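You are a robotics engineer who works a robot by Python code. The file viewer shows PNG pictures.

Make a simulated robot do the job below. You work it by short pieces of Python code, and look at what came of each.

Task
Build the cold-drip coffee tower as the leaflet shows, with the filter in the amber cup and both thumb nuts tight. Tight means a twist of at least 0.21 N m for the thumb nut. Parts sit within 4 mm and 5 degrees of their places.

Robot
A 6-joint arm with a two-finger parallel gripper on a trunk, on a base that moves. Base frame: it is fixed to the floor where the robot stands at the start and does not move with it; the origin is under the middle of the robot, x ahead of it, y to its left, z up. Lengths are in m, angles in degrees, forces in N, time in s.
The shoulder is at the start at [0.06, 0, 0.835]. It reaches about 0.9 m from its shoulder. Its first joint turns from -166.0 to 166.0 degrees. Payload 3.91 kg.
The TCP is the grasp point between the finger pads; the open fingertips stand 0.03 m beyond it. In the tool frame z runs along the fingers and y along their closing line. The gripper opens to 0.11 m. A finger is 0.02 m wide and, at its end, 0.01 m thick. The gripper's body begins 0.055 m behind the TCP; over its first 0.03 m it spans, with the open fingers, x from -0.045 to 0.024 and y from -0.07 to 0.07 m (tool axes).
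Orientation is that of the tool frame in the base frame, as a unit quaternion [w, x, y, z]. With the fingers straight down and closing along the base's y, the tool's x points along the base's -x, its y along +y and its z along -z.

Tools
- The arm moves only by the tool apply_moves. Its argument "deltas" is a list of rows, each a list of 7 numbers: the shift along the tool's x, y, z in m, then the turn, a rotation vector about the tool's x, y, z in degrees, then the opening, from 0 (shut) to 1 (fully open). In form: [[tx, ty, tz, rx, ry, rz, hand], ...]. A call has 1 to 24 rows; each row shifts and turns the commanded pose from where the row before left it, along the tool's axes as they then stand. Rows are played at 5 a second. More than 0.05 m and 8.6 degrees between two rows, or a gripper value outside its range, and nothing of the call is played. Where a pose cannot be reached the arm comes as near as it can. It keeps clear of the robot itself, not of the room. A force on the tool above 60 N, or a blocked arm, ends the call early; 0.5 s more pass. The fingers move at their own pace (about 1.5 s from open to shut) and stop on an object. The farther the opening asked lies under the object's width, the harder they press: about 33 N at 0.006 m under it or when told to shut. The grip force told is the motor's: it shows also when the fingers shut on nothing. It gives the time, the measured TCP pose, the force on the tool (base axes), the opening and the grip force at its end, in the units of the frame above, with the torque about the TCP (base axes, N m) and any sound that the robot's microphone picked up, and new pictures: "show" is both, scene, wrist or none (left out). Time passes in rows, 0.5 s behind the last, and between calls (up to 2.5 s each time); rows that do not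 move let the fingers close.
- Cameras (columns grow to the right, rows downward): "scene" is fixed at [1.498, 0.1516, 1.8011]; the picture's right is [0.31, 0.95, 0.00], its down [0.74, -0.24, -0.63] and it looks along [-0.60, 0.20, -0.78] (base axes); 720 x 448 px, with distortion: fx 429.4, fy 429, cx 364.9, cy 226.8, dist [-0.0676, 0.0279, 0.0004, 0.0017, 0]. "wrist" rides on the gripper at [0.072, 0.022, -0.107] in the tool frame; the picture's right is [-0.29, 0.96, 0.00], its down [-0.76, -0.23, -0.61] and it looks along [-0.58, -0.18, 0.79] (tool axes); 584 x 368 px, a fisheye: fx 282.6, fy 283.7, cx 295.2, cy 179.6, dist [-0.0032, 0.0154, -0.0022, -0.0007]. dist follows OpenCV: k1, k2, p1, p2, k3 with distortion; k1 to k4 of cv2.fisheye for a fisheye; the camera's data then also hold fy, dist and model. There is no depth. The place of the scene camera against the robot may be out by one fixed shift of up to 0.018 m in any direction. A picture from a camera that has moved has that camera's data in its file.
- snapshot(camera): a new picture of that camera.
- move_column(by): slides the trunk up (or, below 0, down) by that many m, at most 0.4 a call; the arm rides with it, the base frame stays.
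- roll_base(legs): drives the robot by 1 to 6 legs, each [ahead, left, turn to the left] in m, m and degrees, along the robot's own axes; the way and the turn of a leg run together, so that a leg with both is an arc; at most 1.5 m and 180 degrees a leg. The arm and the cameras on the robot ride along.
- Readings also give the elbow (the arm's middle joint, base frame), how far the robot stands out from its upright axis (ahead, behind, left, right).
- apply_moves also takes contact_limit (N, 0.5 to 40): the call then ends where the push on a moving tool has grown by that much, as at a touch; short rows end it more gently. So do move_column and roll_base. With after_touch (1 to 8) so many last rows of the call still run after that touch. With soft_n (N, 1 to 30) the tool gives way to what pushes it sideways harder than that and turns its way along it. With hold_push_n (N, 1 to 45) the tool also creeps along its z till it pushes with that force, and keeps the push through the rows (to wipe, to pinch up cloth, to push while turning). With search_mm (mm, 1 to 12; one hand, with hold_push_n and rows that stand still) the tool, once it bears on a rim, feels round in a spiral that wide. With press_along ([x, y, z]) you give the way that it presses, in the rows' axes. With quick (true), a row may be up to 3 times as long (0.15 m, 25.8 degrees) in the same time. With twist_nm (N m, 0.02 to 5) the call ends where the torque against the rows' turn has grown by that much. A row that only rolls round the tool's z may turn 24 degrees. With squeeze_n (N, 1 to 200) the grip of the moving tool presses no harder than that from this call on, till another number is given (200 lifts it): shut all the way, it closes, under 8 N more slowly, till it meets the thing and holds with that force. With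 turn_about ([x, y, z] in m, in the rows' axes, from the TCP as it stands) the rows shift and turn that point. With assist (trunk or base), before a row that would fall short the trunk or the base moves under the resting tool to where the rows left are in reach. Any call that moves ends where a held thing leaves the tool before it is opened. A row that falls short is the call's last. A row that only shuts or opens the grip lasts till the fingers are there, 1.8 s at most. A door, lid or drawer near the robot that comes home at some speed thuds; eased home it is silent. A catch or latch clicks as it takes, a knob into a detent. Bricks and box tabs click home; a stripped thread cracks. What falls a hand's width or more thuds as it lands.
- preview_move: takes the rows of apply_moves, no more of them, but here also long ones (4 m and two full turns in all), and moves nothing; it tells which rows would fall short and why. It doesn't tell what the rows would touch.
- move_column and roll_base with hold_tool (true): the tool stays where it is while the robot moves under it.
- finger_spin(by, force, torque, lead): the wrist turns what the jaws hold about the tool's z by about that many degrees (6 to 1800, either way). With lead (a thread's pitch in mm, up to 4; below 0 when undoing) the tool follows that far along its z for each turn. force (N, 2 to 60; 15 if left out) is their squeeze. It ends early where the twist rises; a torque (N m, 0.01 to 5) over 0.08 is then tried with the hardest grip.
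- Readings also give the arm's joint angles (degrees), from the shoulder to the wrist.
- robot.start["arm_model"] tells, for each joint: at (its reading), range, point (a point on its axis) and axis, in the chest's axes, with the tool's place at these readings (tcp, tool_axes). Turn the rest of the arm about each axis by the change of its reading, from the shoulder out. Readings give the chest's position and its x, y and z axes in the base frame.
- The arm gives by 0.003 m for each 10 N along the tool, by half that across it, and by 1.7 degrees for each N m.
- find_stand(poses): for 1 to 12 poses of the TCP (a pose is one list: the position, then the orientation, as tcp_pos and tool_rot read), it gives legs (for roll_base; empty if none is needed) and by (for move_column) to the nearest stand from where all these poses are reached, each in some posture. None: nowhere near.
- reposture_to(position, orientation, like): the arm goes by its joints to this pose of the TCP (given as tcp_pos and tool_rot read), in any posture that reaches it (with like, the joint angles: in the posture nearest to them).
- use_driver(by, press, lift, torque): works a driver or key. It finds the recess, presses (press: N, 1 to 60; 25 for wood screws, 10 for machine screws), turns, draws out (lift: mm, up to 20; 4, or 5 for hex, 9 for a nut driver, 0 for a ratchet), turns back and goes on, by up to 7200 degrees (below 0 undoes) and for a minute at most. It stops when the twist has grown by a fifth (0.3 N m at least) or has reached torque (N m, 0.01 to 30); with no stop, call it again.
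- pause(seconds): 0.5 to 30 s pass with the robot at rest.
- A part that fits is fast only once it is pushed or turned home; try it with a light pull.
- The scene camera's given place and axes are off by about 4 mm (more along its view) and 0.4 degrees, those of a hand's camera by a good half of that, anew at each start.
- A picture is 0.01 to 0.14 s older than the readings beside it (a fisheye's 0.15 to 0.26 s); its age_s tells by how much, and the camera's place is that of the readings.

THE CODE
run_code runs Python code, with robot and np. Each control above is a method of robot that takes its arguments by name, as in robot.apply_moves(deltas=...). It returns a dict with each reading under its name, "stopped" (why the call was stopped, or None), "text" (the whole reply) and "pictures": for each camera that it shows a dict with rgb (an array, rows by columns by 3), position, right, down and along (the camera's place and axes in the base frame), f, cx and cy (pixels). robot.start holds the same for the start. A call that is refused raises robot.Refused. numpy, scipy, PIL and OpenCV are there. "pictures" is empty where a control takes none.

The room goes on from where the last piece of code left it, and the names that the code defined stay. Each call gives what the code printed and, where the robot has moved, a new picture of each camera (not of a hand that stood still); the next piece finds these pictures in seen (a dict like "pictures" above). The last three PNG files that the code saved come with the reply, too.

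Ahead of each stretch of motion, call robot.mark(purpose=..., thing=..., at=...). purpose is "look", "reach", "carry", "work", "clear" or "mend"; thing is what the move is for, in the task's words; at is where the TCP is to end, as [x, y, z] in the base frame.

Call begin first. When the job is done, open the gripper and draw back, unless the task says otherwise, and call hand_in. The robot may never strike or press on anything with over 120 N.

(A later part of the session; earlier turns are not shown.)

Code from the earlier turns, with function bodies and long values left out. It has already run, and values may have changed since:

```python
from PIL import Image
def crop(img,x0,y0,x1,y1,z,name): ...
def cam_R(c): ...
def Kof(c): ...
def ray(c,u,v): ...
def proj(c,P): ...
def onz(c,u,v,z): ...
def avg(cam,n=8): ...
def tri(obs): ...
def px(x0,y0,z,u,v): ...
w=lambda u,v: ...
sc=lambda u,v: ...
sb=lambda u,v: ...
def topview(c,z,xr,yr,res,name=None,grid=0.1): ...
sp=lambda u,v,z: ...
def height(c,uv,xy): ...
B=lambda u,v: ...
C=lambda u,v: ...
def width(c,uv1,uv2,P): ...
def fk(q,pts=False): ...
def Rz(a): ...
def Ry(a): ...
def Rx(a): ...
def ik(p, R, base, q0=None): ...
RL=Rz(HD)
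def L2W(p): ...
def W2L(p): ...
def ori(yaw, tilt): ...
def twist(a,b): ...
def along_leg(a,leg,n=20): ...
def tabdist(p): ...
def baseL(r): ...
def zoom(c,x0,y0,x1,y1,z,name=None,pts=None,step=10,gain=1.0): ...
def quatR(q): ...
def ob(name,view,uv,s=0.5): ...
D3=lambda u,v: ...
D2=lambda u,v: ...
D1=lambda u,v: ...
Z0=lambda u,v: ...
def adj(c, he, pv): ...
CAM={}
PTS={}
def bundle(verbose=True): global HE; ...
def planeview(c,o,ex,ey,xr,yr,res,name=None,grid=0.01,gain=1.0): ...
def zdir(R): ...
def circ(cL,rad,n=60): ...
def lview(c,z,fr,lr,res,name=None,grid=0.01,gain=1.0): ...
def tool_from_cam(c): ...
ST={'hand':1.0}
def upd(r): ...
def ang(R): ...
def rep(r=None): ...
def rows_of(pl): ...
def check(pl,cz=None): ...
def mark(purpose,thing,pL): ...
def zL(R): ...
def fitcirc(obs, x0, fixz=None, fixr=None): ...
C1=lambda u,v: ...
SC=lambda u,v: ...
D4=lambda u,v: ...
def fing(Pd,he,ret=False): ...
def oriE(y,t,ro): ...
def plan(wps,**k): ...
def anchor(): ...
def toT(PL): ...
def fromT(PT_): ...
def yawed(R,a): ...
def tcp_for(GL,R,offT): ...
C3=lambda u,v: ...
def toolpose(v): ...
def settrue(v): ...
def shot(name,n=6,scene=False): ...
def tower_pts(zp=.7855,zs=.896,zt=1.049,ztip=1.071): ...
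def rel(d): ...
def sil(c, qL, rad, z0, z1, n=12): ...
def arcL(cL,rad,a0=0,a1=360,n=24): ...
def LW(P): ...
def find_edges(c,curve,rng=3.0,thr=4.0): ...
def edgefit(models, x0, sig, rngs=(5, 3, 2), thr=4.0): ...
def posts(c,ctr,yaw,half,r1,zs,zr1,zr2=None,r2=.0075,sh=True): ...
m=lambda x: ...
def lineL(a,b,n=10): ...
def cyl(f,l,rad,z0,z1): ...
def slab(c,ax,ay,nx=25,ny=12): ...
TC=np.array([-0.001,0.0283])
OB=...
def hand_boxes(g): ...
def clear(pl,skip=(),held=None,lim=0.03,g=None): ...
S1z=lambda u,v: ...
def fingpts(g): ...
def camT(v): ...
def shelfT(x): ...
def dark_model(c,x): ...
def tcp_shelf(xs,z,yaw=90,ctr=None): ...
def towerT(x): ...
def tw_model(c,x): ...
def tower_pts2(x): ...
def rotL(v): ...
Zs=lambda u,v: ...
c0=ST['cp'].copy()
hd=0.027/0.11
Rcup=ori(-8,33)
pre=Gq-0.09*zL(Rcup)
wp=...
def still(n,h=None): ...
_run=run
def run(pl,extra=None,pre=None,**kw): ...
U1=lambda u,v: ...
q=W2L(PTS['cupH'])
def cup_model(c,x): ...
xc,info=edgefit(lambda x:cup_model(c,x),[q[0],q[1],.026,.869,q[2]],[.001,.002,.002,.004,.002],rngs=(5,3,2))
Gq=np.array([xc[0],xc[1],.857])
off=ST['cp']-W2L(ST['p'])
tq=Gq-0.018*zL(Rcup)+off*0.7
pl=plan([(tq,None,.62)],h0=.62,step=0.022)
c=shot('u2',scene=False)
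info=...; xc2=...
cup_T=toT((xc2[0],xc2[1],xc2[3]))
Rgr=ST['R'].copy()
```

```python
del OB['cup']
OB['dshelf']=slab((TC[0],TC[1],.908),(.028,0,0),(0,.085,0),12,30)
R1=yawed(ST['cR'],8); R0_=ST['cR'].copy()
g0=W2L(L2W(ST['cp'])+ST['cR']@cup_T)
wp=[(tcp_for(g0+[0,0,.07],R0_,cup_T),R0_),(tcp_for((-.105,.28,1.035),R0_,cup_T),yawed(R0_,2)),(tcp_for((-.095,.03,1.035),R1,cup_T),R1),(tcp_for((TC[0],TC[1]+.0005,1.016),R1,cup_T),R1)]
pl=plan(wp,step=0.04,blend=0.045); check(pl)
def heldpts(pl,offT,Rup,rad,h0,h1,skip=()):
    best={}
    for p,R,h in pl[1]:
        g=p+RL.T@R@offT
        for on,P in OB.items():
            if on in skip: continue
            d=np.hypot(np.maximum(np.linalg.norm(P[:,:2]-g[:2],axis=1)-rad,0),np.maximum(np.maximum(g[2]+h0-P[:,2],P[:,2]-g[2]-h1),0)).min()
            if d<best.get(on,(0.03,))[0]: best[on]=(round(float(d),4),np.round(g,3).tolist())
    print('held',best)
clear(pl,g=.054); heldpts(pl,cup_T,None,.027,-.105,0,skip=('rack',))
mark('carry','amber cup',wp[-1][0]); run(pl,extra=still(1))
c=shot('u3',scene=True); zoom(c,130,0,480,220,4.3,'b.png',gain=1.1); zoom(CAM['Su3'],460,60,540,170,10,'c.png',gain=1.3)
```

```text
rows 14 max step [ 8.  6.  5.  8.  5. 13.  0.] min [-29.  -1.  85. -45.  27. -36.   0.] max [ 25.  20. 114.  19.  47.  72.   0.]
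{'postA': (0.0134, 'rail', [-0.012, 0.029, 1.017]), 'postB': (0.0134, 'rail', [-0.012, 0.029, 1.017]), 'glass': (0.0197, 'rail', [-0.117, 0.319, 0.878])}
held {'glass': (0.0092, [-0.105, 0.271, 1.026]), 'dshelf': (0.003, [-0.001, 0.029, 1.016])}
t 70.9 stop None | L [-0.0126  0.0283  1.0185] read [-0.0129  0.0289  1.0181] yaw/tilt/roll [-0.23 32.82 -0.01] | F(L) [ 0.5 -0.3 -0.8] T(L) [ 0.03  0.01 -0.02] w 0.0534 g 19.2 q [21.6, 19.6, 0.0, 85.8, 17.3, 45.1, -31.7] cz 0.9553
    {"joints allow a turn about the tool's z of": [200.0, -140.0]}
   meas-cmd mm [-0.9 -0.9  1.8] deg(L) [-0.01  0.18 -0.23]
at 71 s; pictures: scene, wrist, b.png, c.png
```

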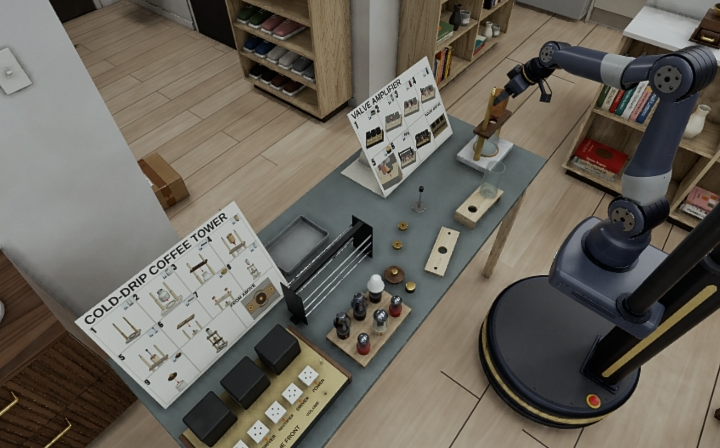

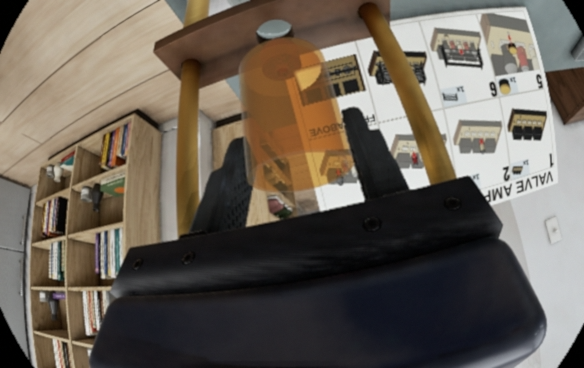

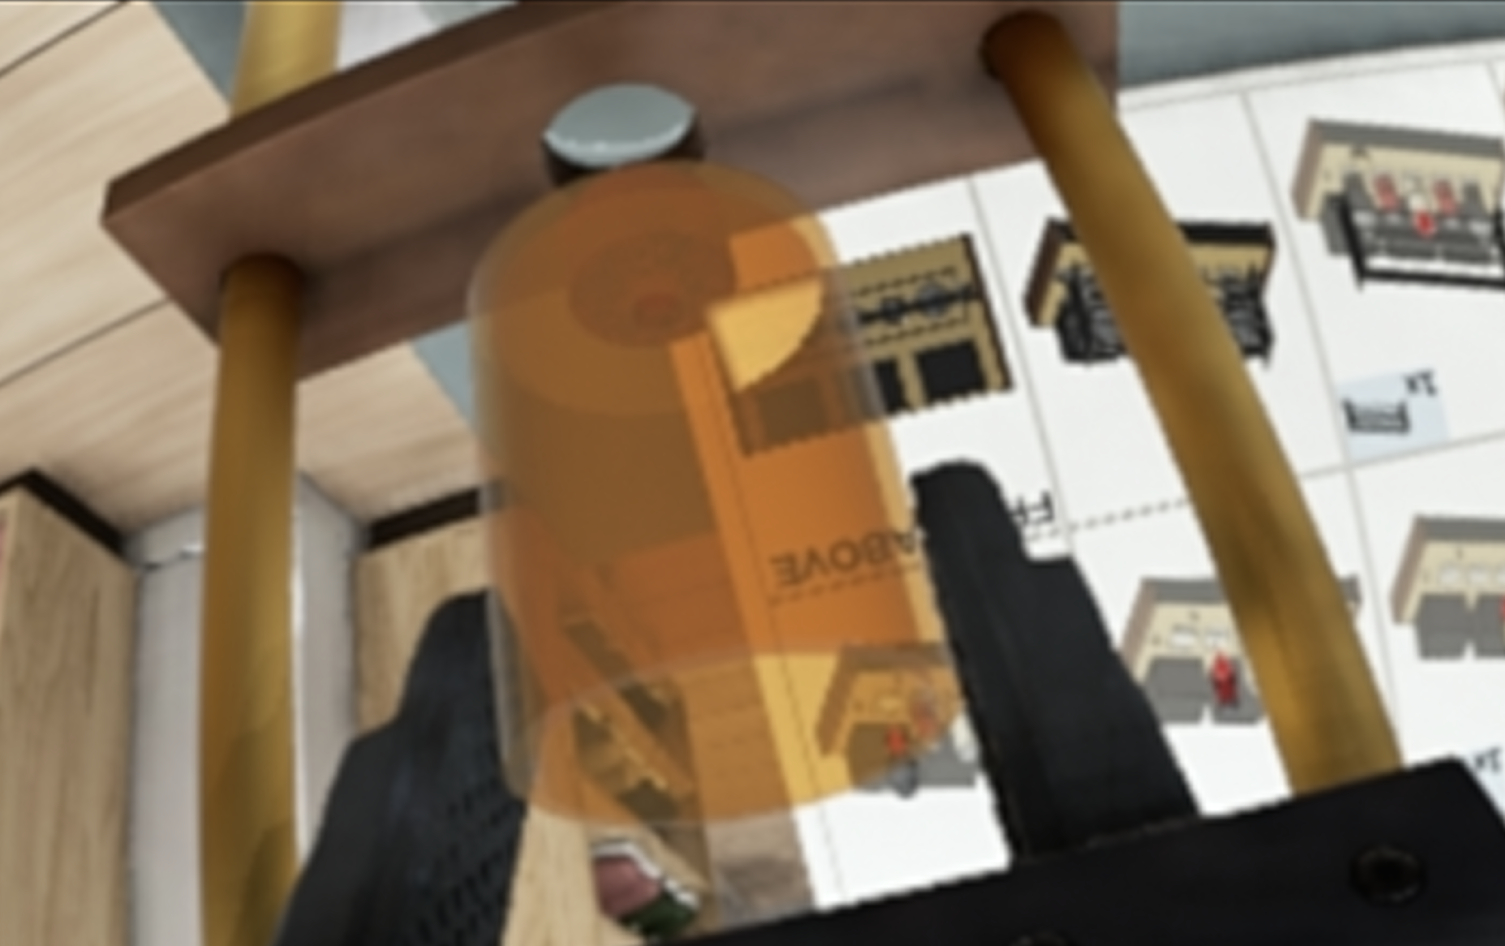

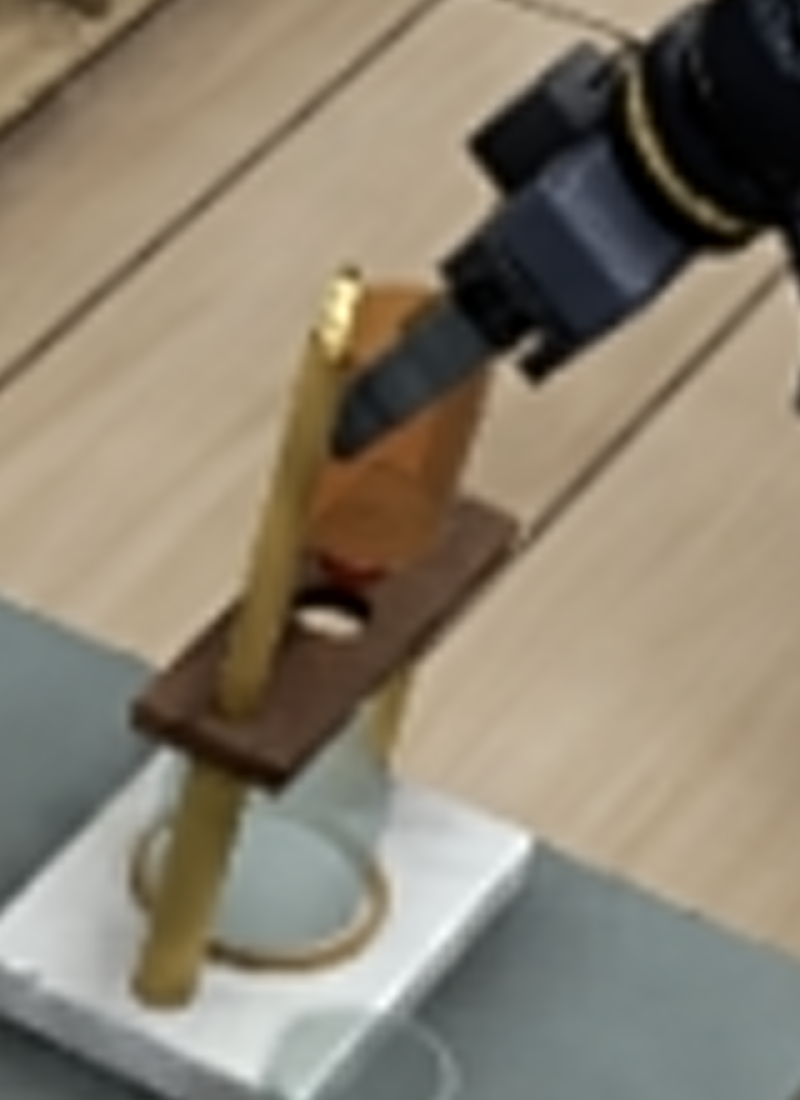

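```python
def ds_model(c,x):
    T=towerT([x[0],x[1],x[2],x[3]])
    return [(c,T(arcL((0,0,0),.0134,110,250,16))),(c,T(lineL((.028,-.055,0),(.028,-.03,0),8))),(c,T(lineL((.028,.03,0),(.028,.06,0),8))),(c,T(lineL((-.025,-.085,0),(.012,-.085,0),10))),(c,T(lineL((-.005,.085,0),(.015,.085,0),6))),
            (c,T(lineL((-.028,-.08,-.0105),(-.028,0,-.0105),14)))]+posts(c,x[4:6],0,.068,0,0,None,(.92,.99),r2=x[6])
xd,info=edgefit(lambda x:ds_model(c,x),[TC[0],TC[1],.907,0,TC[0],TC[1],.0062],[.004,.004,.004,.02,.004,.004,.0003],rngs=(5,3,2,1.5)); print(xd,info)
g=fromT(cup_T); ax=RL.T@ST['R']@Rgr.T@[0,0,1]; print('cup rim',g,'bottom',g-.07*ax)
def cupm(x): 
    return [(c,k) for k in sil(c,x[:2],.027,x[2]-.062,x[2]-.03,10)]+[(c,arcL((x[0],x[1],x[2]),.027,-45,45,14)),(c,arcL((x[0],x[1],x[2]-.0702),.027,130,250,16))]
xg,info=edgefit(cupm,g,[.003,.003,.003],rngs=(3,2)); print(xg,info)
print('post ctr from hole',edgefit(lambda x:[(c,arcL((x[0],x[1],xd[2]),.0134,100,260,20))],xd[:2],[.003,.003],rngs=(2,1.5)))
zoom(c,140,0,400,200,5.8,'a.png',pts=[(LW(np.vstack([k for _,k in ds_model(c,xd)+cupm(xg)])),(0,255,0)),(LW(arcL((xg[0],xg[1],xg[2]-.0702),.0125)),(0,0,255))],gain=1.2)
```

```text
[-0.0003  0.0271  0.909  -0.0014 -0.0015  0.0277  0.0068] {'n': 104, 'med': 0.08, 'out': 2}
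cup rim [-0.0019  0.0279  1.0178] bottom [-0.0024  0.028   0.9478]
[-0.0023  0.028   1.0176] {'n': 48, 'med': 0.26, 'out': 10}
post ctr from hole (array([-0.0003,  0.0272]), {'n': 19, 'med': 0.08, 'out': 1})
at 71 s; pictures: a.png
```

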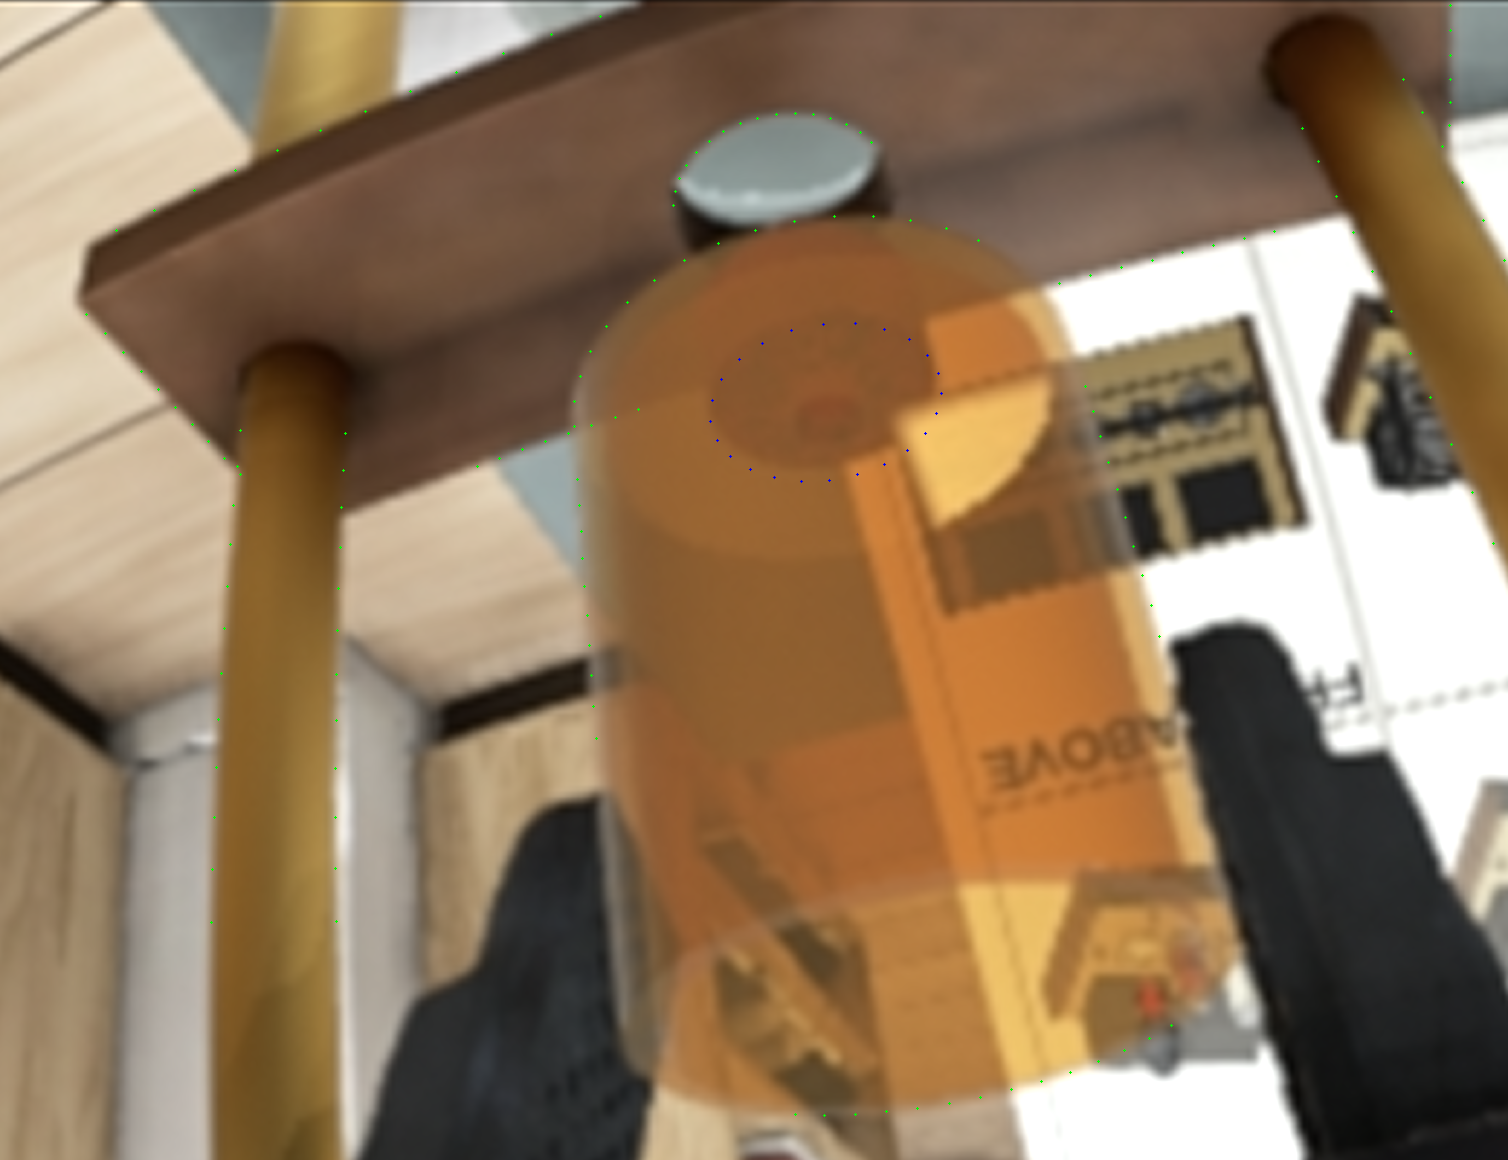

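```python
mark('carry','amber cup',rel((.0016,-.0007,-.039)))
pl=plan([(rel((.0016,-.0007,-.008)),None),(rel((.0016,-.0007,-.044)),None)],step=0.006,blend=0.003,ease=False)
r=run(pl,contact_limit=4.0)
c=shot('u4',scene=True); g=fromT(cup_T)
def ds2(x): return [m for i,m in enumerate(ds_model(c,x)) if i!=0]
xd2,info=edgefit(ds2,xd,[.004,.004,.004,.01,.004,.004,.0001],rngs=(5,3,2,1.5)); print(xd2,info)
xg,info=edgefit(cupm,g,[.003,.003,.003],rngs=(3,2)); print(g,xg,info,'gap',xg[2]-.0702-xd2[2])
zoom(c,140,0,440,220,5,'a.png',pts=[(LW(np.vstack([k for _,k in ds2(xd2)+cupm(xg)])),(0,255,0)),(LW(arcL(xd2[:3],.0135)),(0,0,255))],gain=1.2); zoom(CAM['Su4'],460,70,540,170,10,'c.png',gain=1.3)
```

```text
t 73.2 stop stopped in row 8: the force on the tool changed by as much as was asked; the commanded pose now lies on the row's line, as far along as the tool got | L [-0.0092  0.0271  0.9829] read [-0.0107  0.0261  0.9825] yaw/tilt/roll [ 0.11 32.74  0.06] | F(L) [-0.6  0.  -1.5] T(L) [ 0.03 -0.01 -0.03] w 0.0534 g 19.7 q [21.8, 22.4, 0.0, 88.7, 19.6, 39.9, -35.1] cz 0.956
    {"joints allow a turn about the tool's z of": [200.0, -130.0], 'stopped in row 8': "the force on the tool changed by as much as was asked; the commanded pose now lies on the row's line, as far along as the tool got"}
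   meas-cmd mm [0. 0. 0.] deg(L) [0. 0. 0.]
[ 0.0003  0.0277  0.9096 -0.0058 -0.0006  0.0282  0.0068] {'n': 91, 'med': 0.11, 'out': 1}
[0.0015 0.0268 0.9822] [0.001  0.0269 0.9821] {'n': 49, 'med': 0.27, 'out': 5} gap 0.002350685709089806
at 73 s; pictures: scene, wrist, a.png, c.png
```

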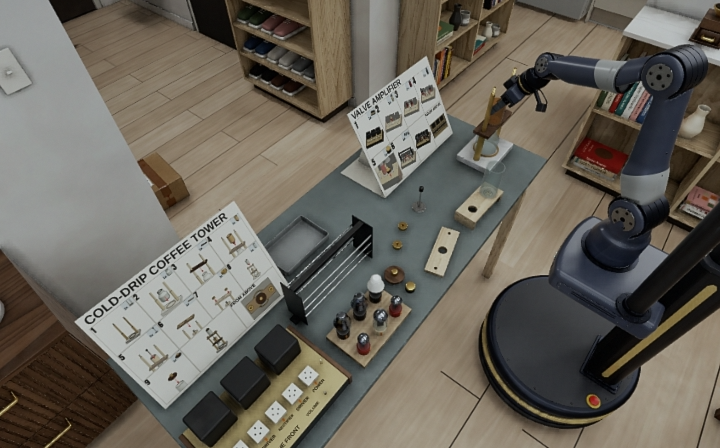

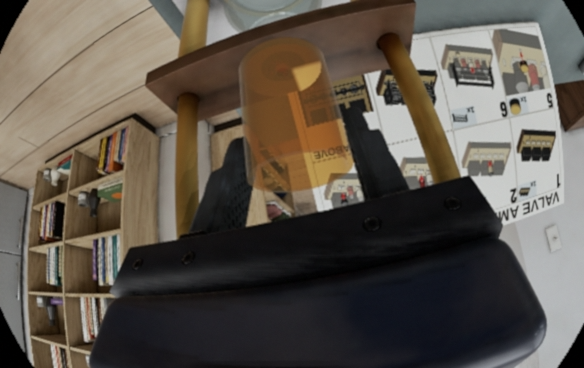

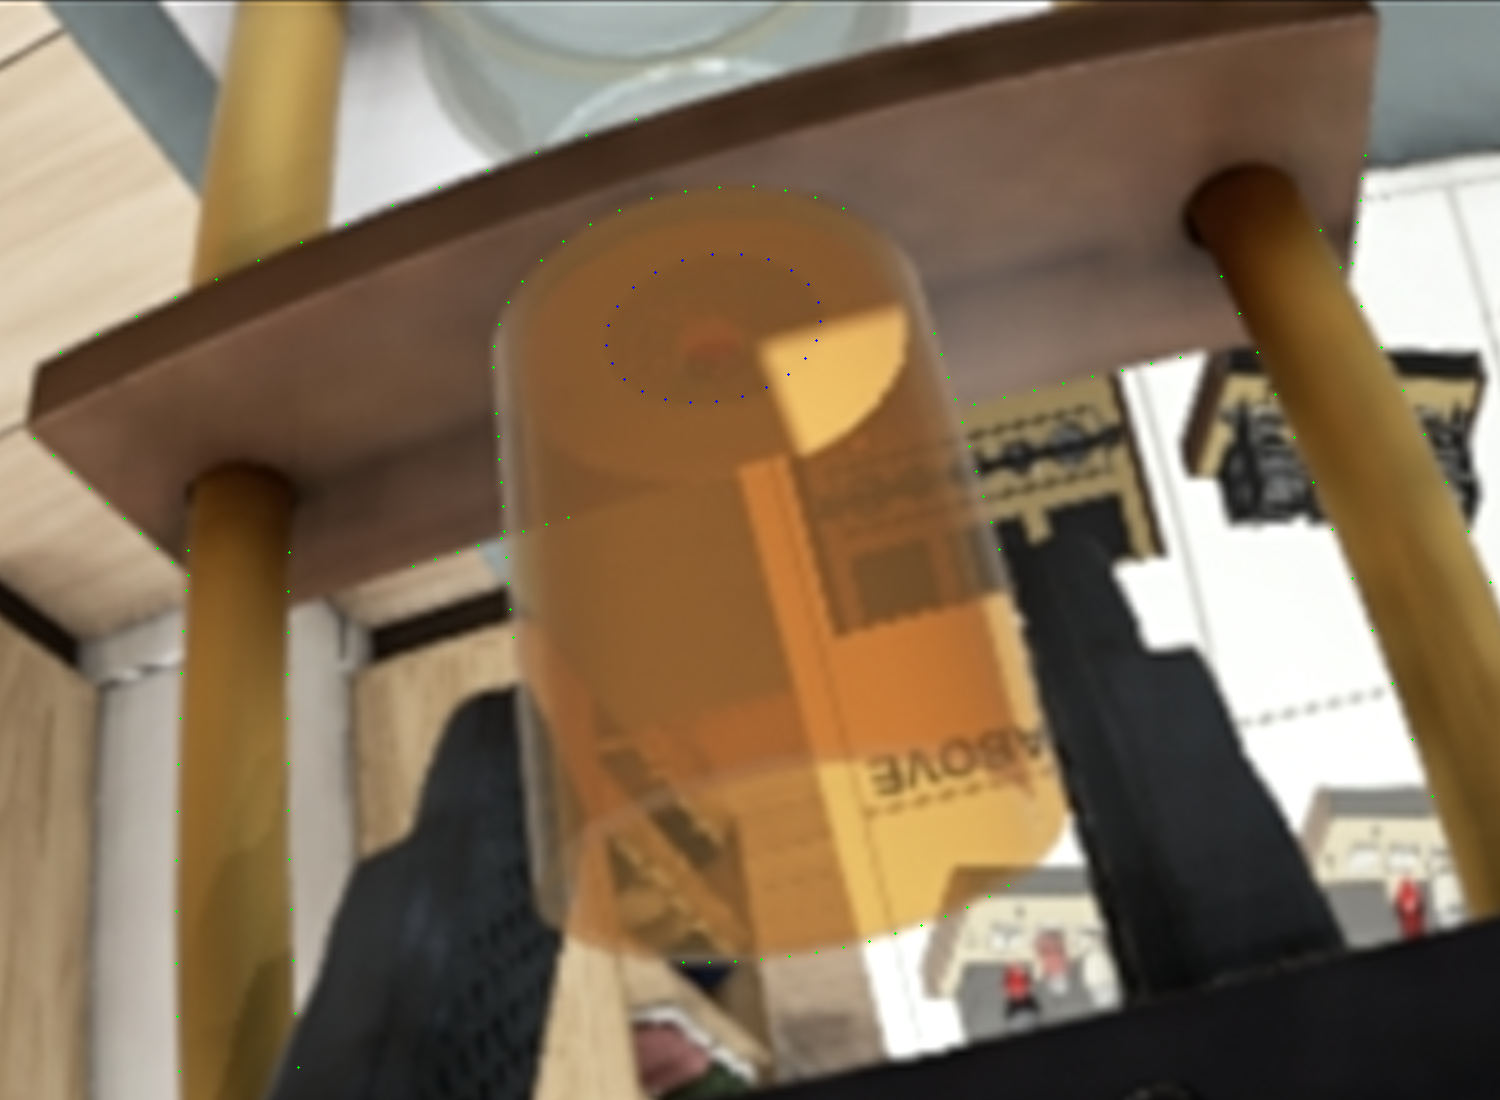

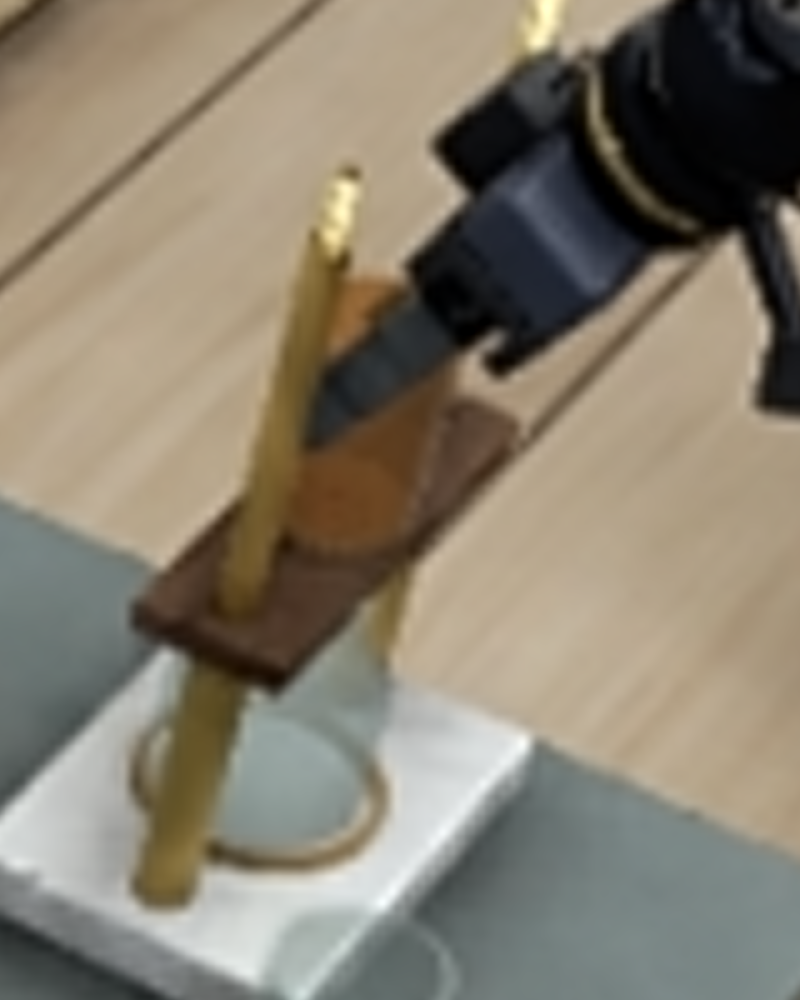

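```python
OB['cupT']=cyl(TC[0],TC[1],.027,.91,.981)
Rf=ori(0,33); Gf=np.array([.0424,.3834,.845]); pre=Gf-0.08*zL(Rf); c0=ST['cp'].copy(); zz=zL(ST['cR'])
wp=[(c0-0.055*zz,None,.61),((-.10,.05,1.04),Rf,.55),((-.085,.25,1.0),Rf,.4),(pre-0.02*zL(Rf),Rf,.3),(pre,Rf,.3)]
pl=plan(wp,h0=.61,step=0.042); check(pl); clear(pl)
mark('clear','amber cup',wp[0][0]); run(None,extra=still(1,.61))
c=shot('u5'); g5=g.copy()
xd3,info=edgefit(ds2,xd2,[.004,.004,.004,.01,.004,.004,.0001],rngs=(3,2,1.5)); xg3,info=edgefit(cupm,g,[.003,.003,.003],rngs=(3,2)); print(xd3,xg3,info,'gap',xg3[2]-.0702-xd3[2])
mark('reach','filter',pre); run(pl,extra=still(1))
c=shot('f1',scene=True); zoom(c,190,0,400,200,5.5,'b.png',gain=1.2); zoom(CAM['Sf1'],460,70,540,170,10,'c.png',gain=1.3)
```

```text
rows 14 max step [ 7.  6.  5.  6.  4. 11.  0.] min [-28.   3.  88. -27.  32. -35.   0.] max [ 24.  31. 105.  19.  47.  46.   0.]
{'postA': (0.0117, 'rail', [-0.012, 0.027, 0.988]), 'postB': (0.0114, 'rail', [-0.012, 0.027, 0.988]), 'cupT': (0.0054, 't+', [-0.019, 0.027, 0.998])}
t 73.8 stop None | L [-0.0116  0.0271  0.9814] read [-0.0109  0.0277  0.9814] yaw/tilt/roll [ 0.17 32.82 -0.06] | F(L) [-0.3 -0.6  0.2] T(L) [ 0.03 -0.02  0.01] w 0.0673 g 0.0 q [21.8, 22.3, 0.0, 88.9, 19.6, 39.8, -35.1] cz 0.9561
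    {'mean force': [0.09, -0.07, -0.03], "joints allow a turn about the tool's z of": [200.0, -130.0]}
   meas-cmd mm [-2.4 -0.  -1.5] deg(L) [-0.1  -0.08 -0.  ]
[-0.0013  0.027   0.9088 -0.0058 -0.0024  0.0277  0.0068] [0.0036 0.0251 0.9814] {'n': 39, 'med': 0.4, 'out': 3} gap 0.0023876230688245625
t 77.4 stop None | L [-0.0014  0.3854  0.9117] read [-0.0017  0.3854  0.9113] yaw/tilt/roll [ 0.06 33.38 -0.1 ] | F(L) [-0.3 -0.1  0.3] T(L) [0.04 0.01 0.  ] w 0.0328 g 0.1 q [-28.1, 31.1, 0.0, 90.2, -28.5, 31.5, 47.8] cz 0.9543
    {"joints allow a turn about the tool's z of": [120.0, -220.0]}
   meas-cmd mm [-0.2  2.  -0.4] deg(L) [-0.09 -0.38  0.  ]
at 77 s; pictures: scene, wrist, b.png, c.png
```

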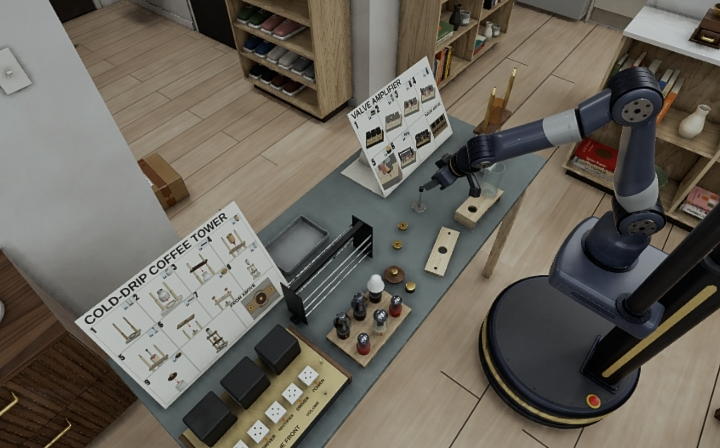

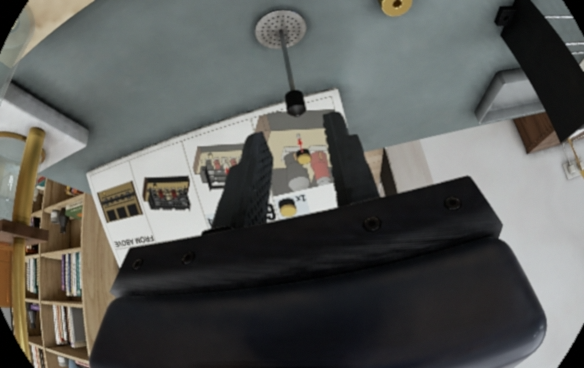

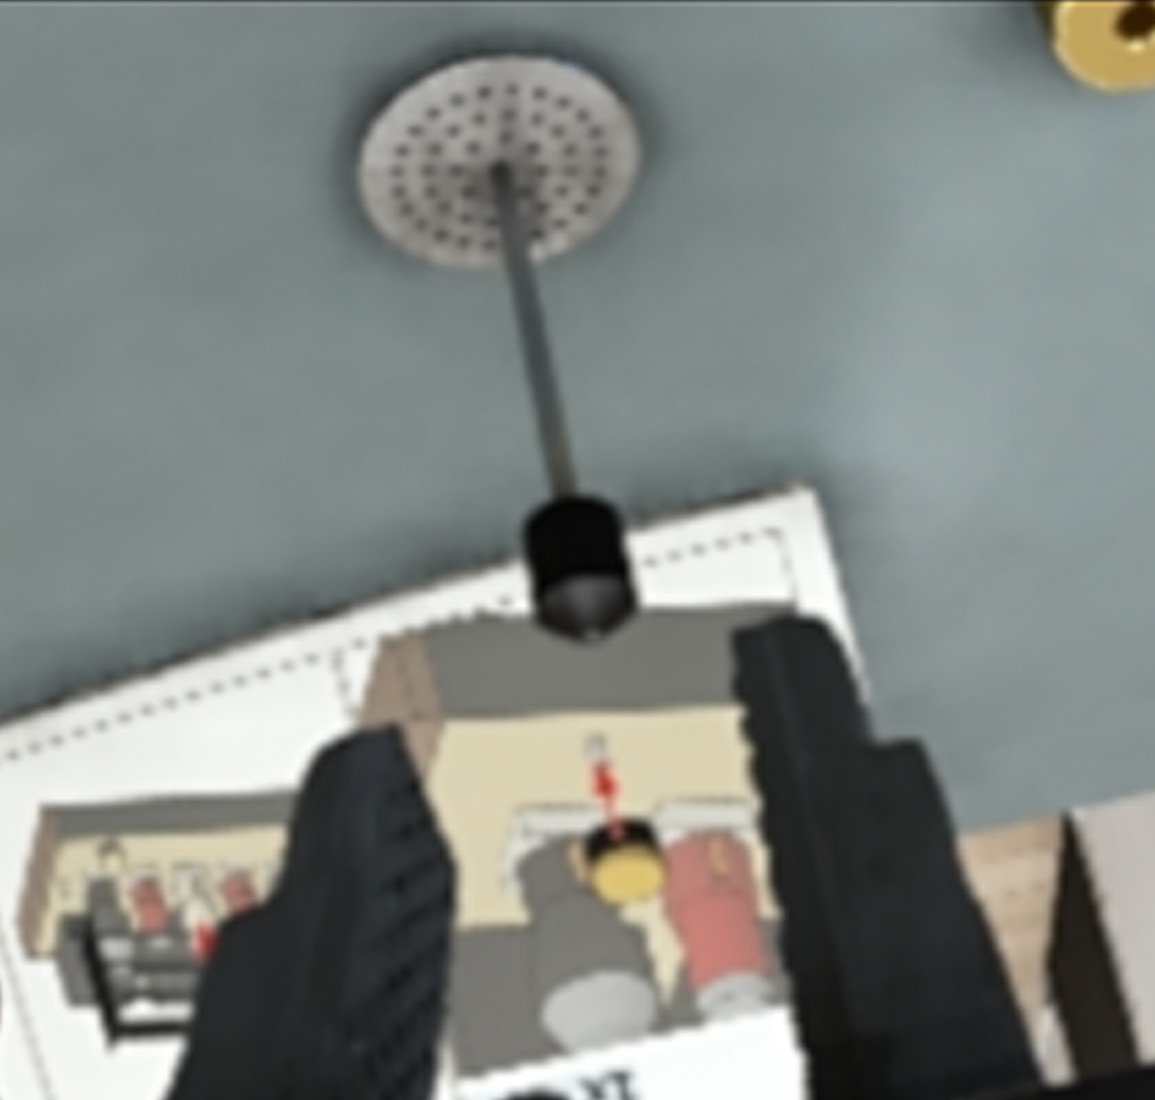

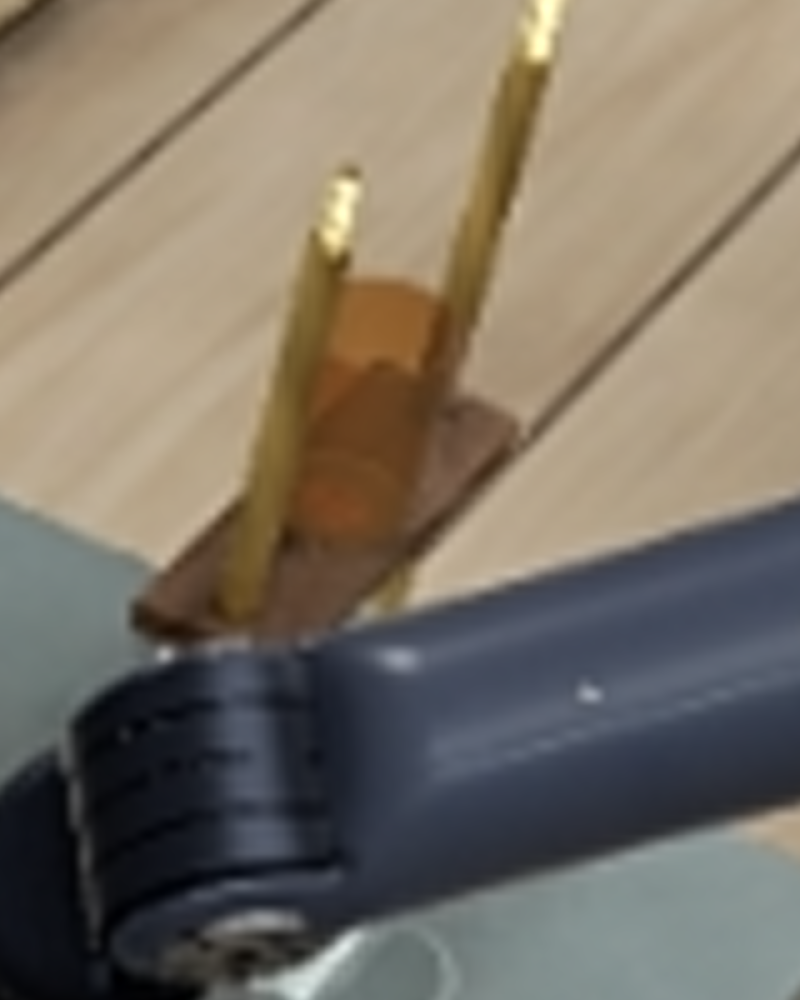

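```python
a=zoom(CAM['u4'],210,10,380,220,4.4,gain=1.3); b=zoom(CAM['u5'],210,10,380,220,4.4,gain=1.3); Image.fromarray(np.hstack([a,b])).save('a.png')
cupw=lambda ctr,z0: LW(np.vstack([arcL((ctr[0],ctr[1],z0+h),.027,n=40) for h in(0.002,.072)]))
a=zoom(CAM['Sf1'],475,85,520,140,16,gain=1.4,pts=[(cupw(TC,.908),(0,255,0))]); b=zoom(CAM['Su4'],475,85,520,140,16,gain=1.4,pts=[(cupw(TC,.908),(0,255,0))]); Image.fromarray(np.hstack([a,b])).save('b.png')
zoom(CAM['f1'],0,120,100,340,5,'c.png',gain=1.4,pts=[(cupw(TC,.908),(0,255,0))])
```

```text
at 77 s; pictures: a.png, b.png, c.png
```

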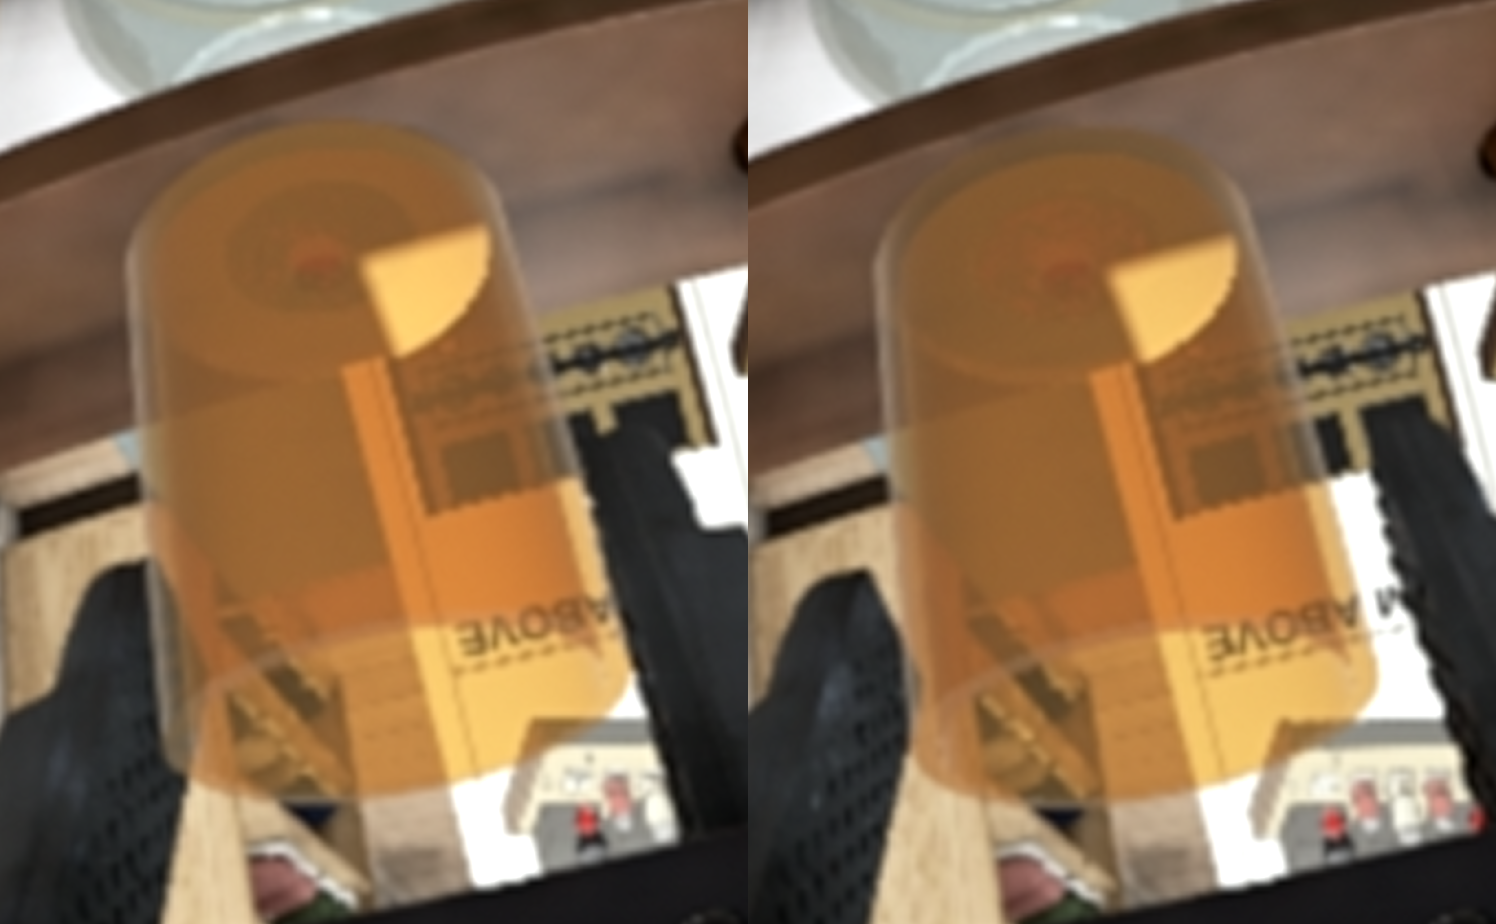

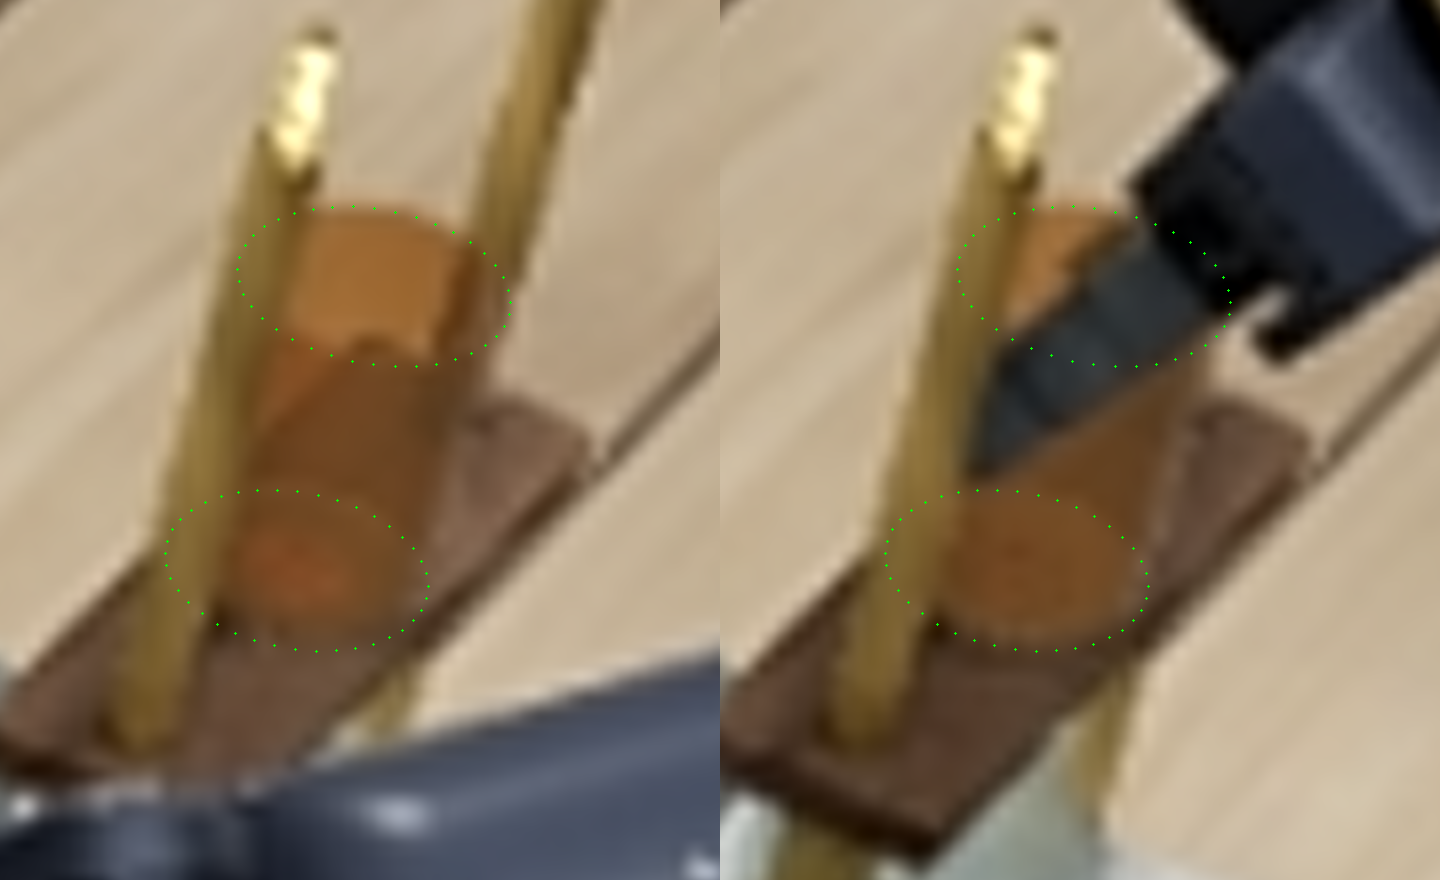

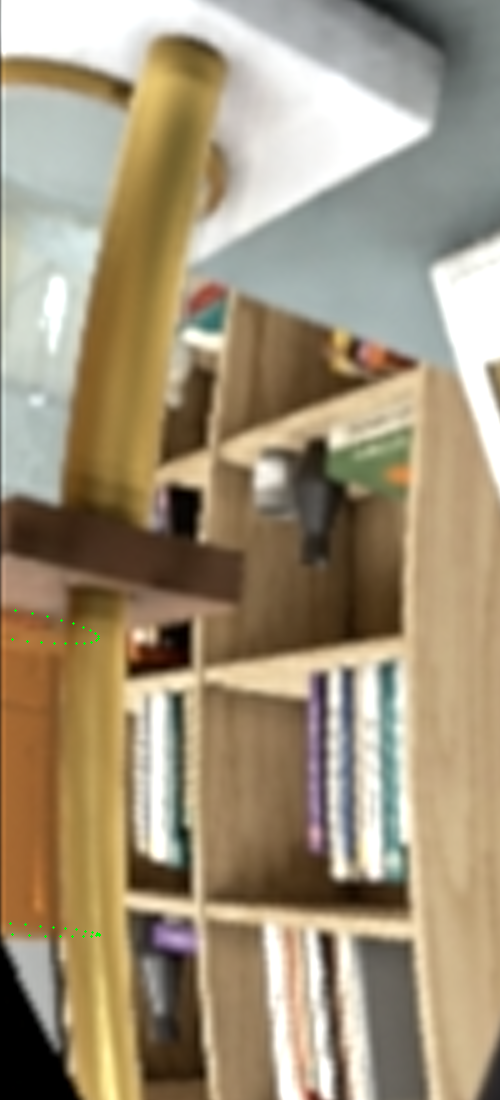

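```python
c=CAM['f1']; F1=lambda u,v:px(190,0,5.5,u,v)
ob('fbase','f1',F1(499,167),.4); ob('leafL','f1',F1(810,487),.6); ob('leafR','f1',(85.8,173),1.0); ob('pBL','f1',px(0,120,5,432,128),1.0)
ob('ftip','f1',F1(590,622),.8); ob('ftip','u1',U1(1267,613),.8); ob('ftip','S',C(693,137),.6); ob('ftip','d4',D4(1015,513),.6)
bundle(['fbase','fknob','ftip']); c=CAM['f1']; settrue('f1'); q=W2L(PTS['fbase'])
def fil_model(c,x): return [(c,arcL((x[0],x[1],x[2]),x[3],25,335,30))]+[(c,k) for k in sil(c,x[:2],x[4],x[5]+.002,x[5]+.011,5)]+[(c,arcL((x[0],x[1],x[5]),x[4],115,160,3)),(c,arcL((x[0],x[1],x[5]),x[4],205,250,3))]
xf,info=edgefit(lambda x:fil_model(c,x),[q[0],q[1],q[2],.022,.007,.838],[.001,.002,.001,.002,.001,.004],rngs=(4,3,2)); print(xf,info)
zoom(c,240,0,340,130,8,'a.png',pts=[(LW(np.vstack([k for _,k in fil_model(c,xf)]+[arcL((xf[0],xf[1],.851),xf[4]),[[xf[0],xf[1],z] for z in(.856,.858)]])),(255,0,0))],gain=1.3)
rep(); print(ST['cp'],ang(ST['cR']))
```

```text
HE mm [-1.3334 -0.0511 -1.9276] deg [-0.2517  0.1063 -0.1252] sd [0.2888 0.5099 0.8944] [0.0789 0.0682 0.0792]
0 [-0.2  0.3 -0.3] [-0.01  0.04  0.03] rms 0.3 []
S [ 8.9 -4.9 -7.2] [-0.29 -0.17  0.4 ] rms 0.3 [('glH', [-1.1, 0.3])]
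c1 [ 0.5 -0.8 -0.5] [-0.01 -0.03  0.02] rms 0.41 []
c2 [-0.3 -0.3  0.4] [-0.    0.01  0.02] rms 0.3 []
c3 [ 0.5  1.4 -0.2] [ 0.01 -0.04 -0.06] rms 0.29 []
c4 [-0.7  1.2 -1.5] [ 0.06 -0.   -0.03] rms 0.06 []
c5 [ 0.4 -0.3 -0. ] [-0.   -0.01  0.02] rms 0.02 []
c6 [ 1.1 -0.5  0.2] [-0.03  0.01  0.03] rms 0.17 []
d1 [ 0.3 -0.2  0.2] [-0.03 -0.04 -0.02] rms 0.25 []
d2 [-0.1 -0.1 -0.2] [-0.03  0.04 -0.01] rms 0.3 []
d3 [-0.1 -1.  -0.2] [-0.02 -0.02  0.11] rms 0.29 []
d4 [-0.5 -0.3  0.4] [-0.    0.02  0.03] rms 0.33 []
f1 [ 0.2  0.7 -0.2] [ 0.03  0.01 -0.01] rms 0.32 []
s1 [-1.1  0.5  0.6] [ 0.01  0.05 -0.04] rms 0.23 []
u1 [-0.1 -0.3  1.2] [-0.05  0.02  0.01] rms 0.33 []
fbase [0.042  0.3839 0.7628] [0.8 0.7 1.1]
fknob [0.0424 0.3836 0.8445] [1.  0.9 1.2]
ftip [0.0429 0.3836 0.8521] [1.5 1.  1.4]
[0.042  0.3838 0.7629 0.0223 0.0066 0.838 ] {'n': 46, 'med': 0.08, 'out': 0}
t 77.4 stop None | L [-0.0019  0.3848  0.9114] read [-0.0017  0.3854  0.9113] yaw/tilt/roll [ 0.07 33.37 -0.14] | F(L) [-0.3 -0.1  0.3] T(L) [0.04 0.01 0.  ] w 0.0328 g 0.1 q [-28.1, 31.1, 0.0, 90.2, -28.5, 31.5, 47.8] cz 0.9543
    {"joints allow a turn about the tool's z of": [120.0, -220.0]}
[-0.0012  0.3834  0.9121] [ 0. 33. -0.]
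at 77 s; pictures: a.png
```

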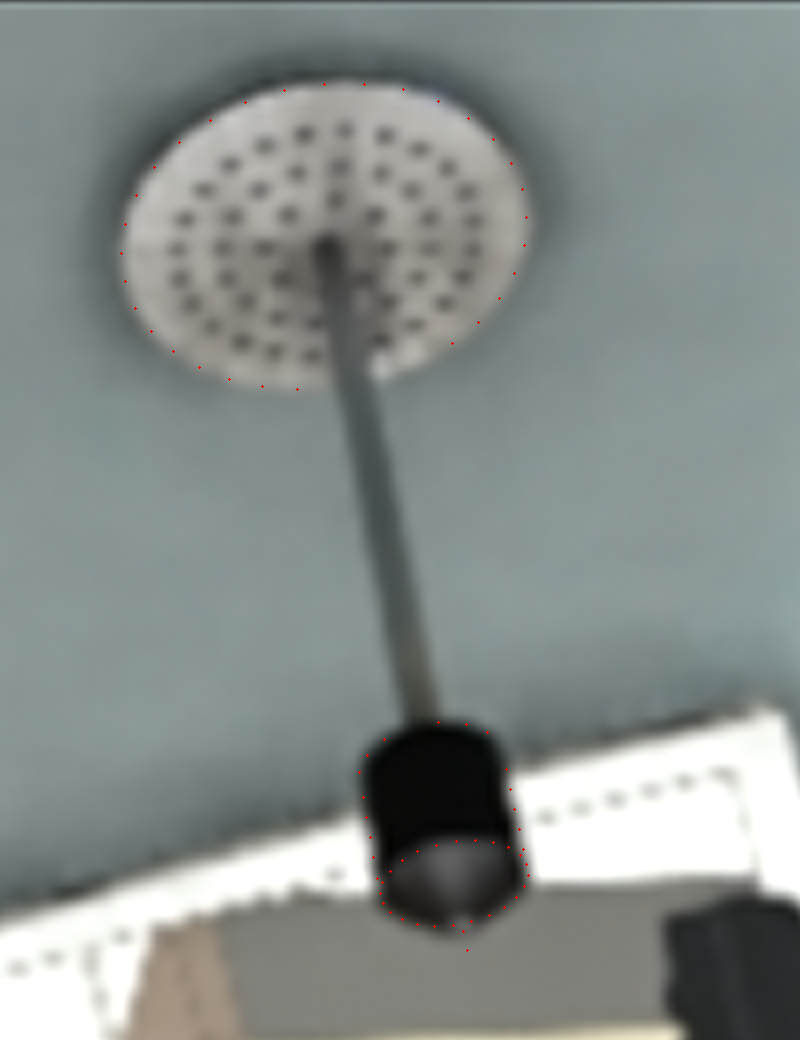

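```python
Gf=np.array([.042,.3838,.8445]); off=ST['cp']-W2L(ST['p']); tq=Gf-0.021*zL(Rf)+off*0.8
mark('reach','filter',tq)
pl=plan([(tq,None,.26)],step=0.022)
run(pl,extra=still(1)+still(2,0.0),squeeze_n=25)
c=shot('f2')
def film(x): return [(c,arcL((x[0],x[1],x[2]),.0223,25,335,30))]
xf2,info=edgefit(film,xf[:3],[.003,.003,.001],rngs=(4,3,2)); print(xf2,info)
fil_T=toT(xf2); knob_T=toT(xf2+[0,0,.082]); Rgr=ST['R'].copy(); print(fil_T,knob_T)
zoom(c,220,0,380,200,5.5,'a.png',pts=[(LW(np.vstack([film(xf2)[0][1],arcL((xf2[0],xf2[1],xf2[2]+.075),.007),arcL((xf2[0],xf2[1],xf2[2]+.088),.007)])),(255,0,0))],gain=1.3)
```

```text
t 79.9 stop None | L [0.0306 0.3823 0.8613] read [0.0313 0.3812 0.8603] yaw/tilt/roll [ 0.1  33.29 -0.33] | F(L) [ 0.6 -0.  -0.9] T(L) [0.   0.02 0.01] w 0.0127 g 22.8 q [-26.1, 39.6, 0.0, 86.8, -31.7, 26.4, 50.0] cz 0.9543
    {'mean force': [0.04, -0.15, -0.06], "joints allow a turn about the tool's z of": [120.0, -220.0]}
   meas-cmd mm [-0.6 -0.3 -1.3] deg(L) [-0.28 -0.29 -0.08]
[0.0417 0.383  0.7655] {'n': 30, 'med': 0.12, 'out': 0}
[0.0433 0.0012 0.0862] [-0.0017  0.0008  0.0177]
at 80 s; pictures: scene, wrist, a.png
```

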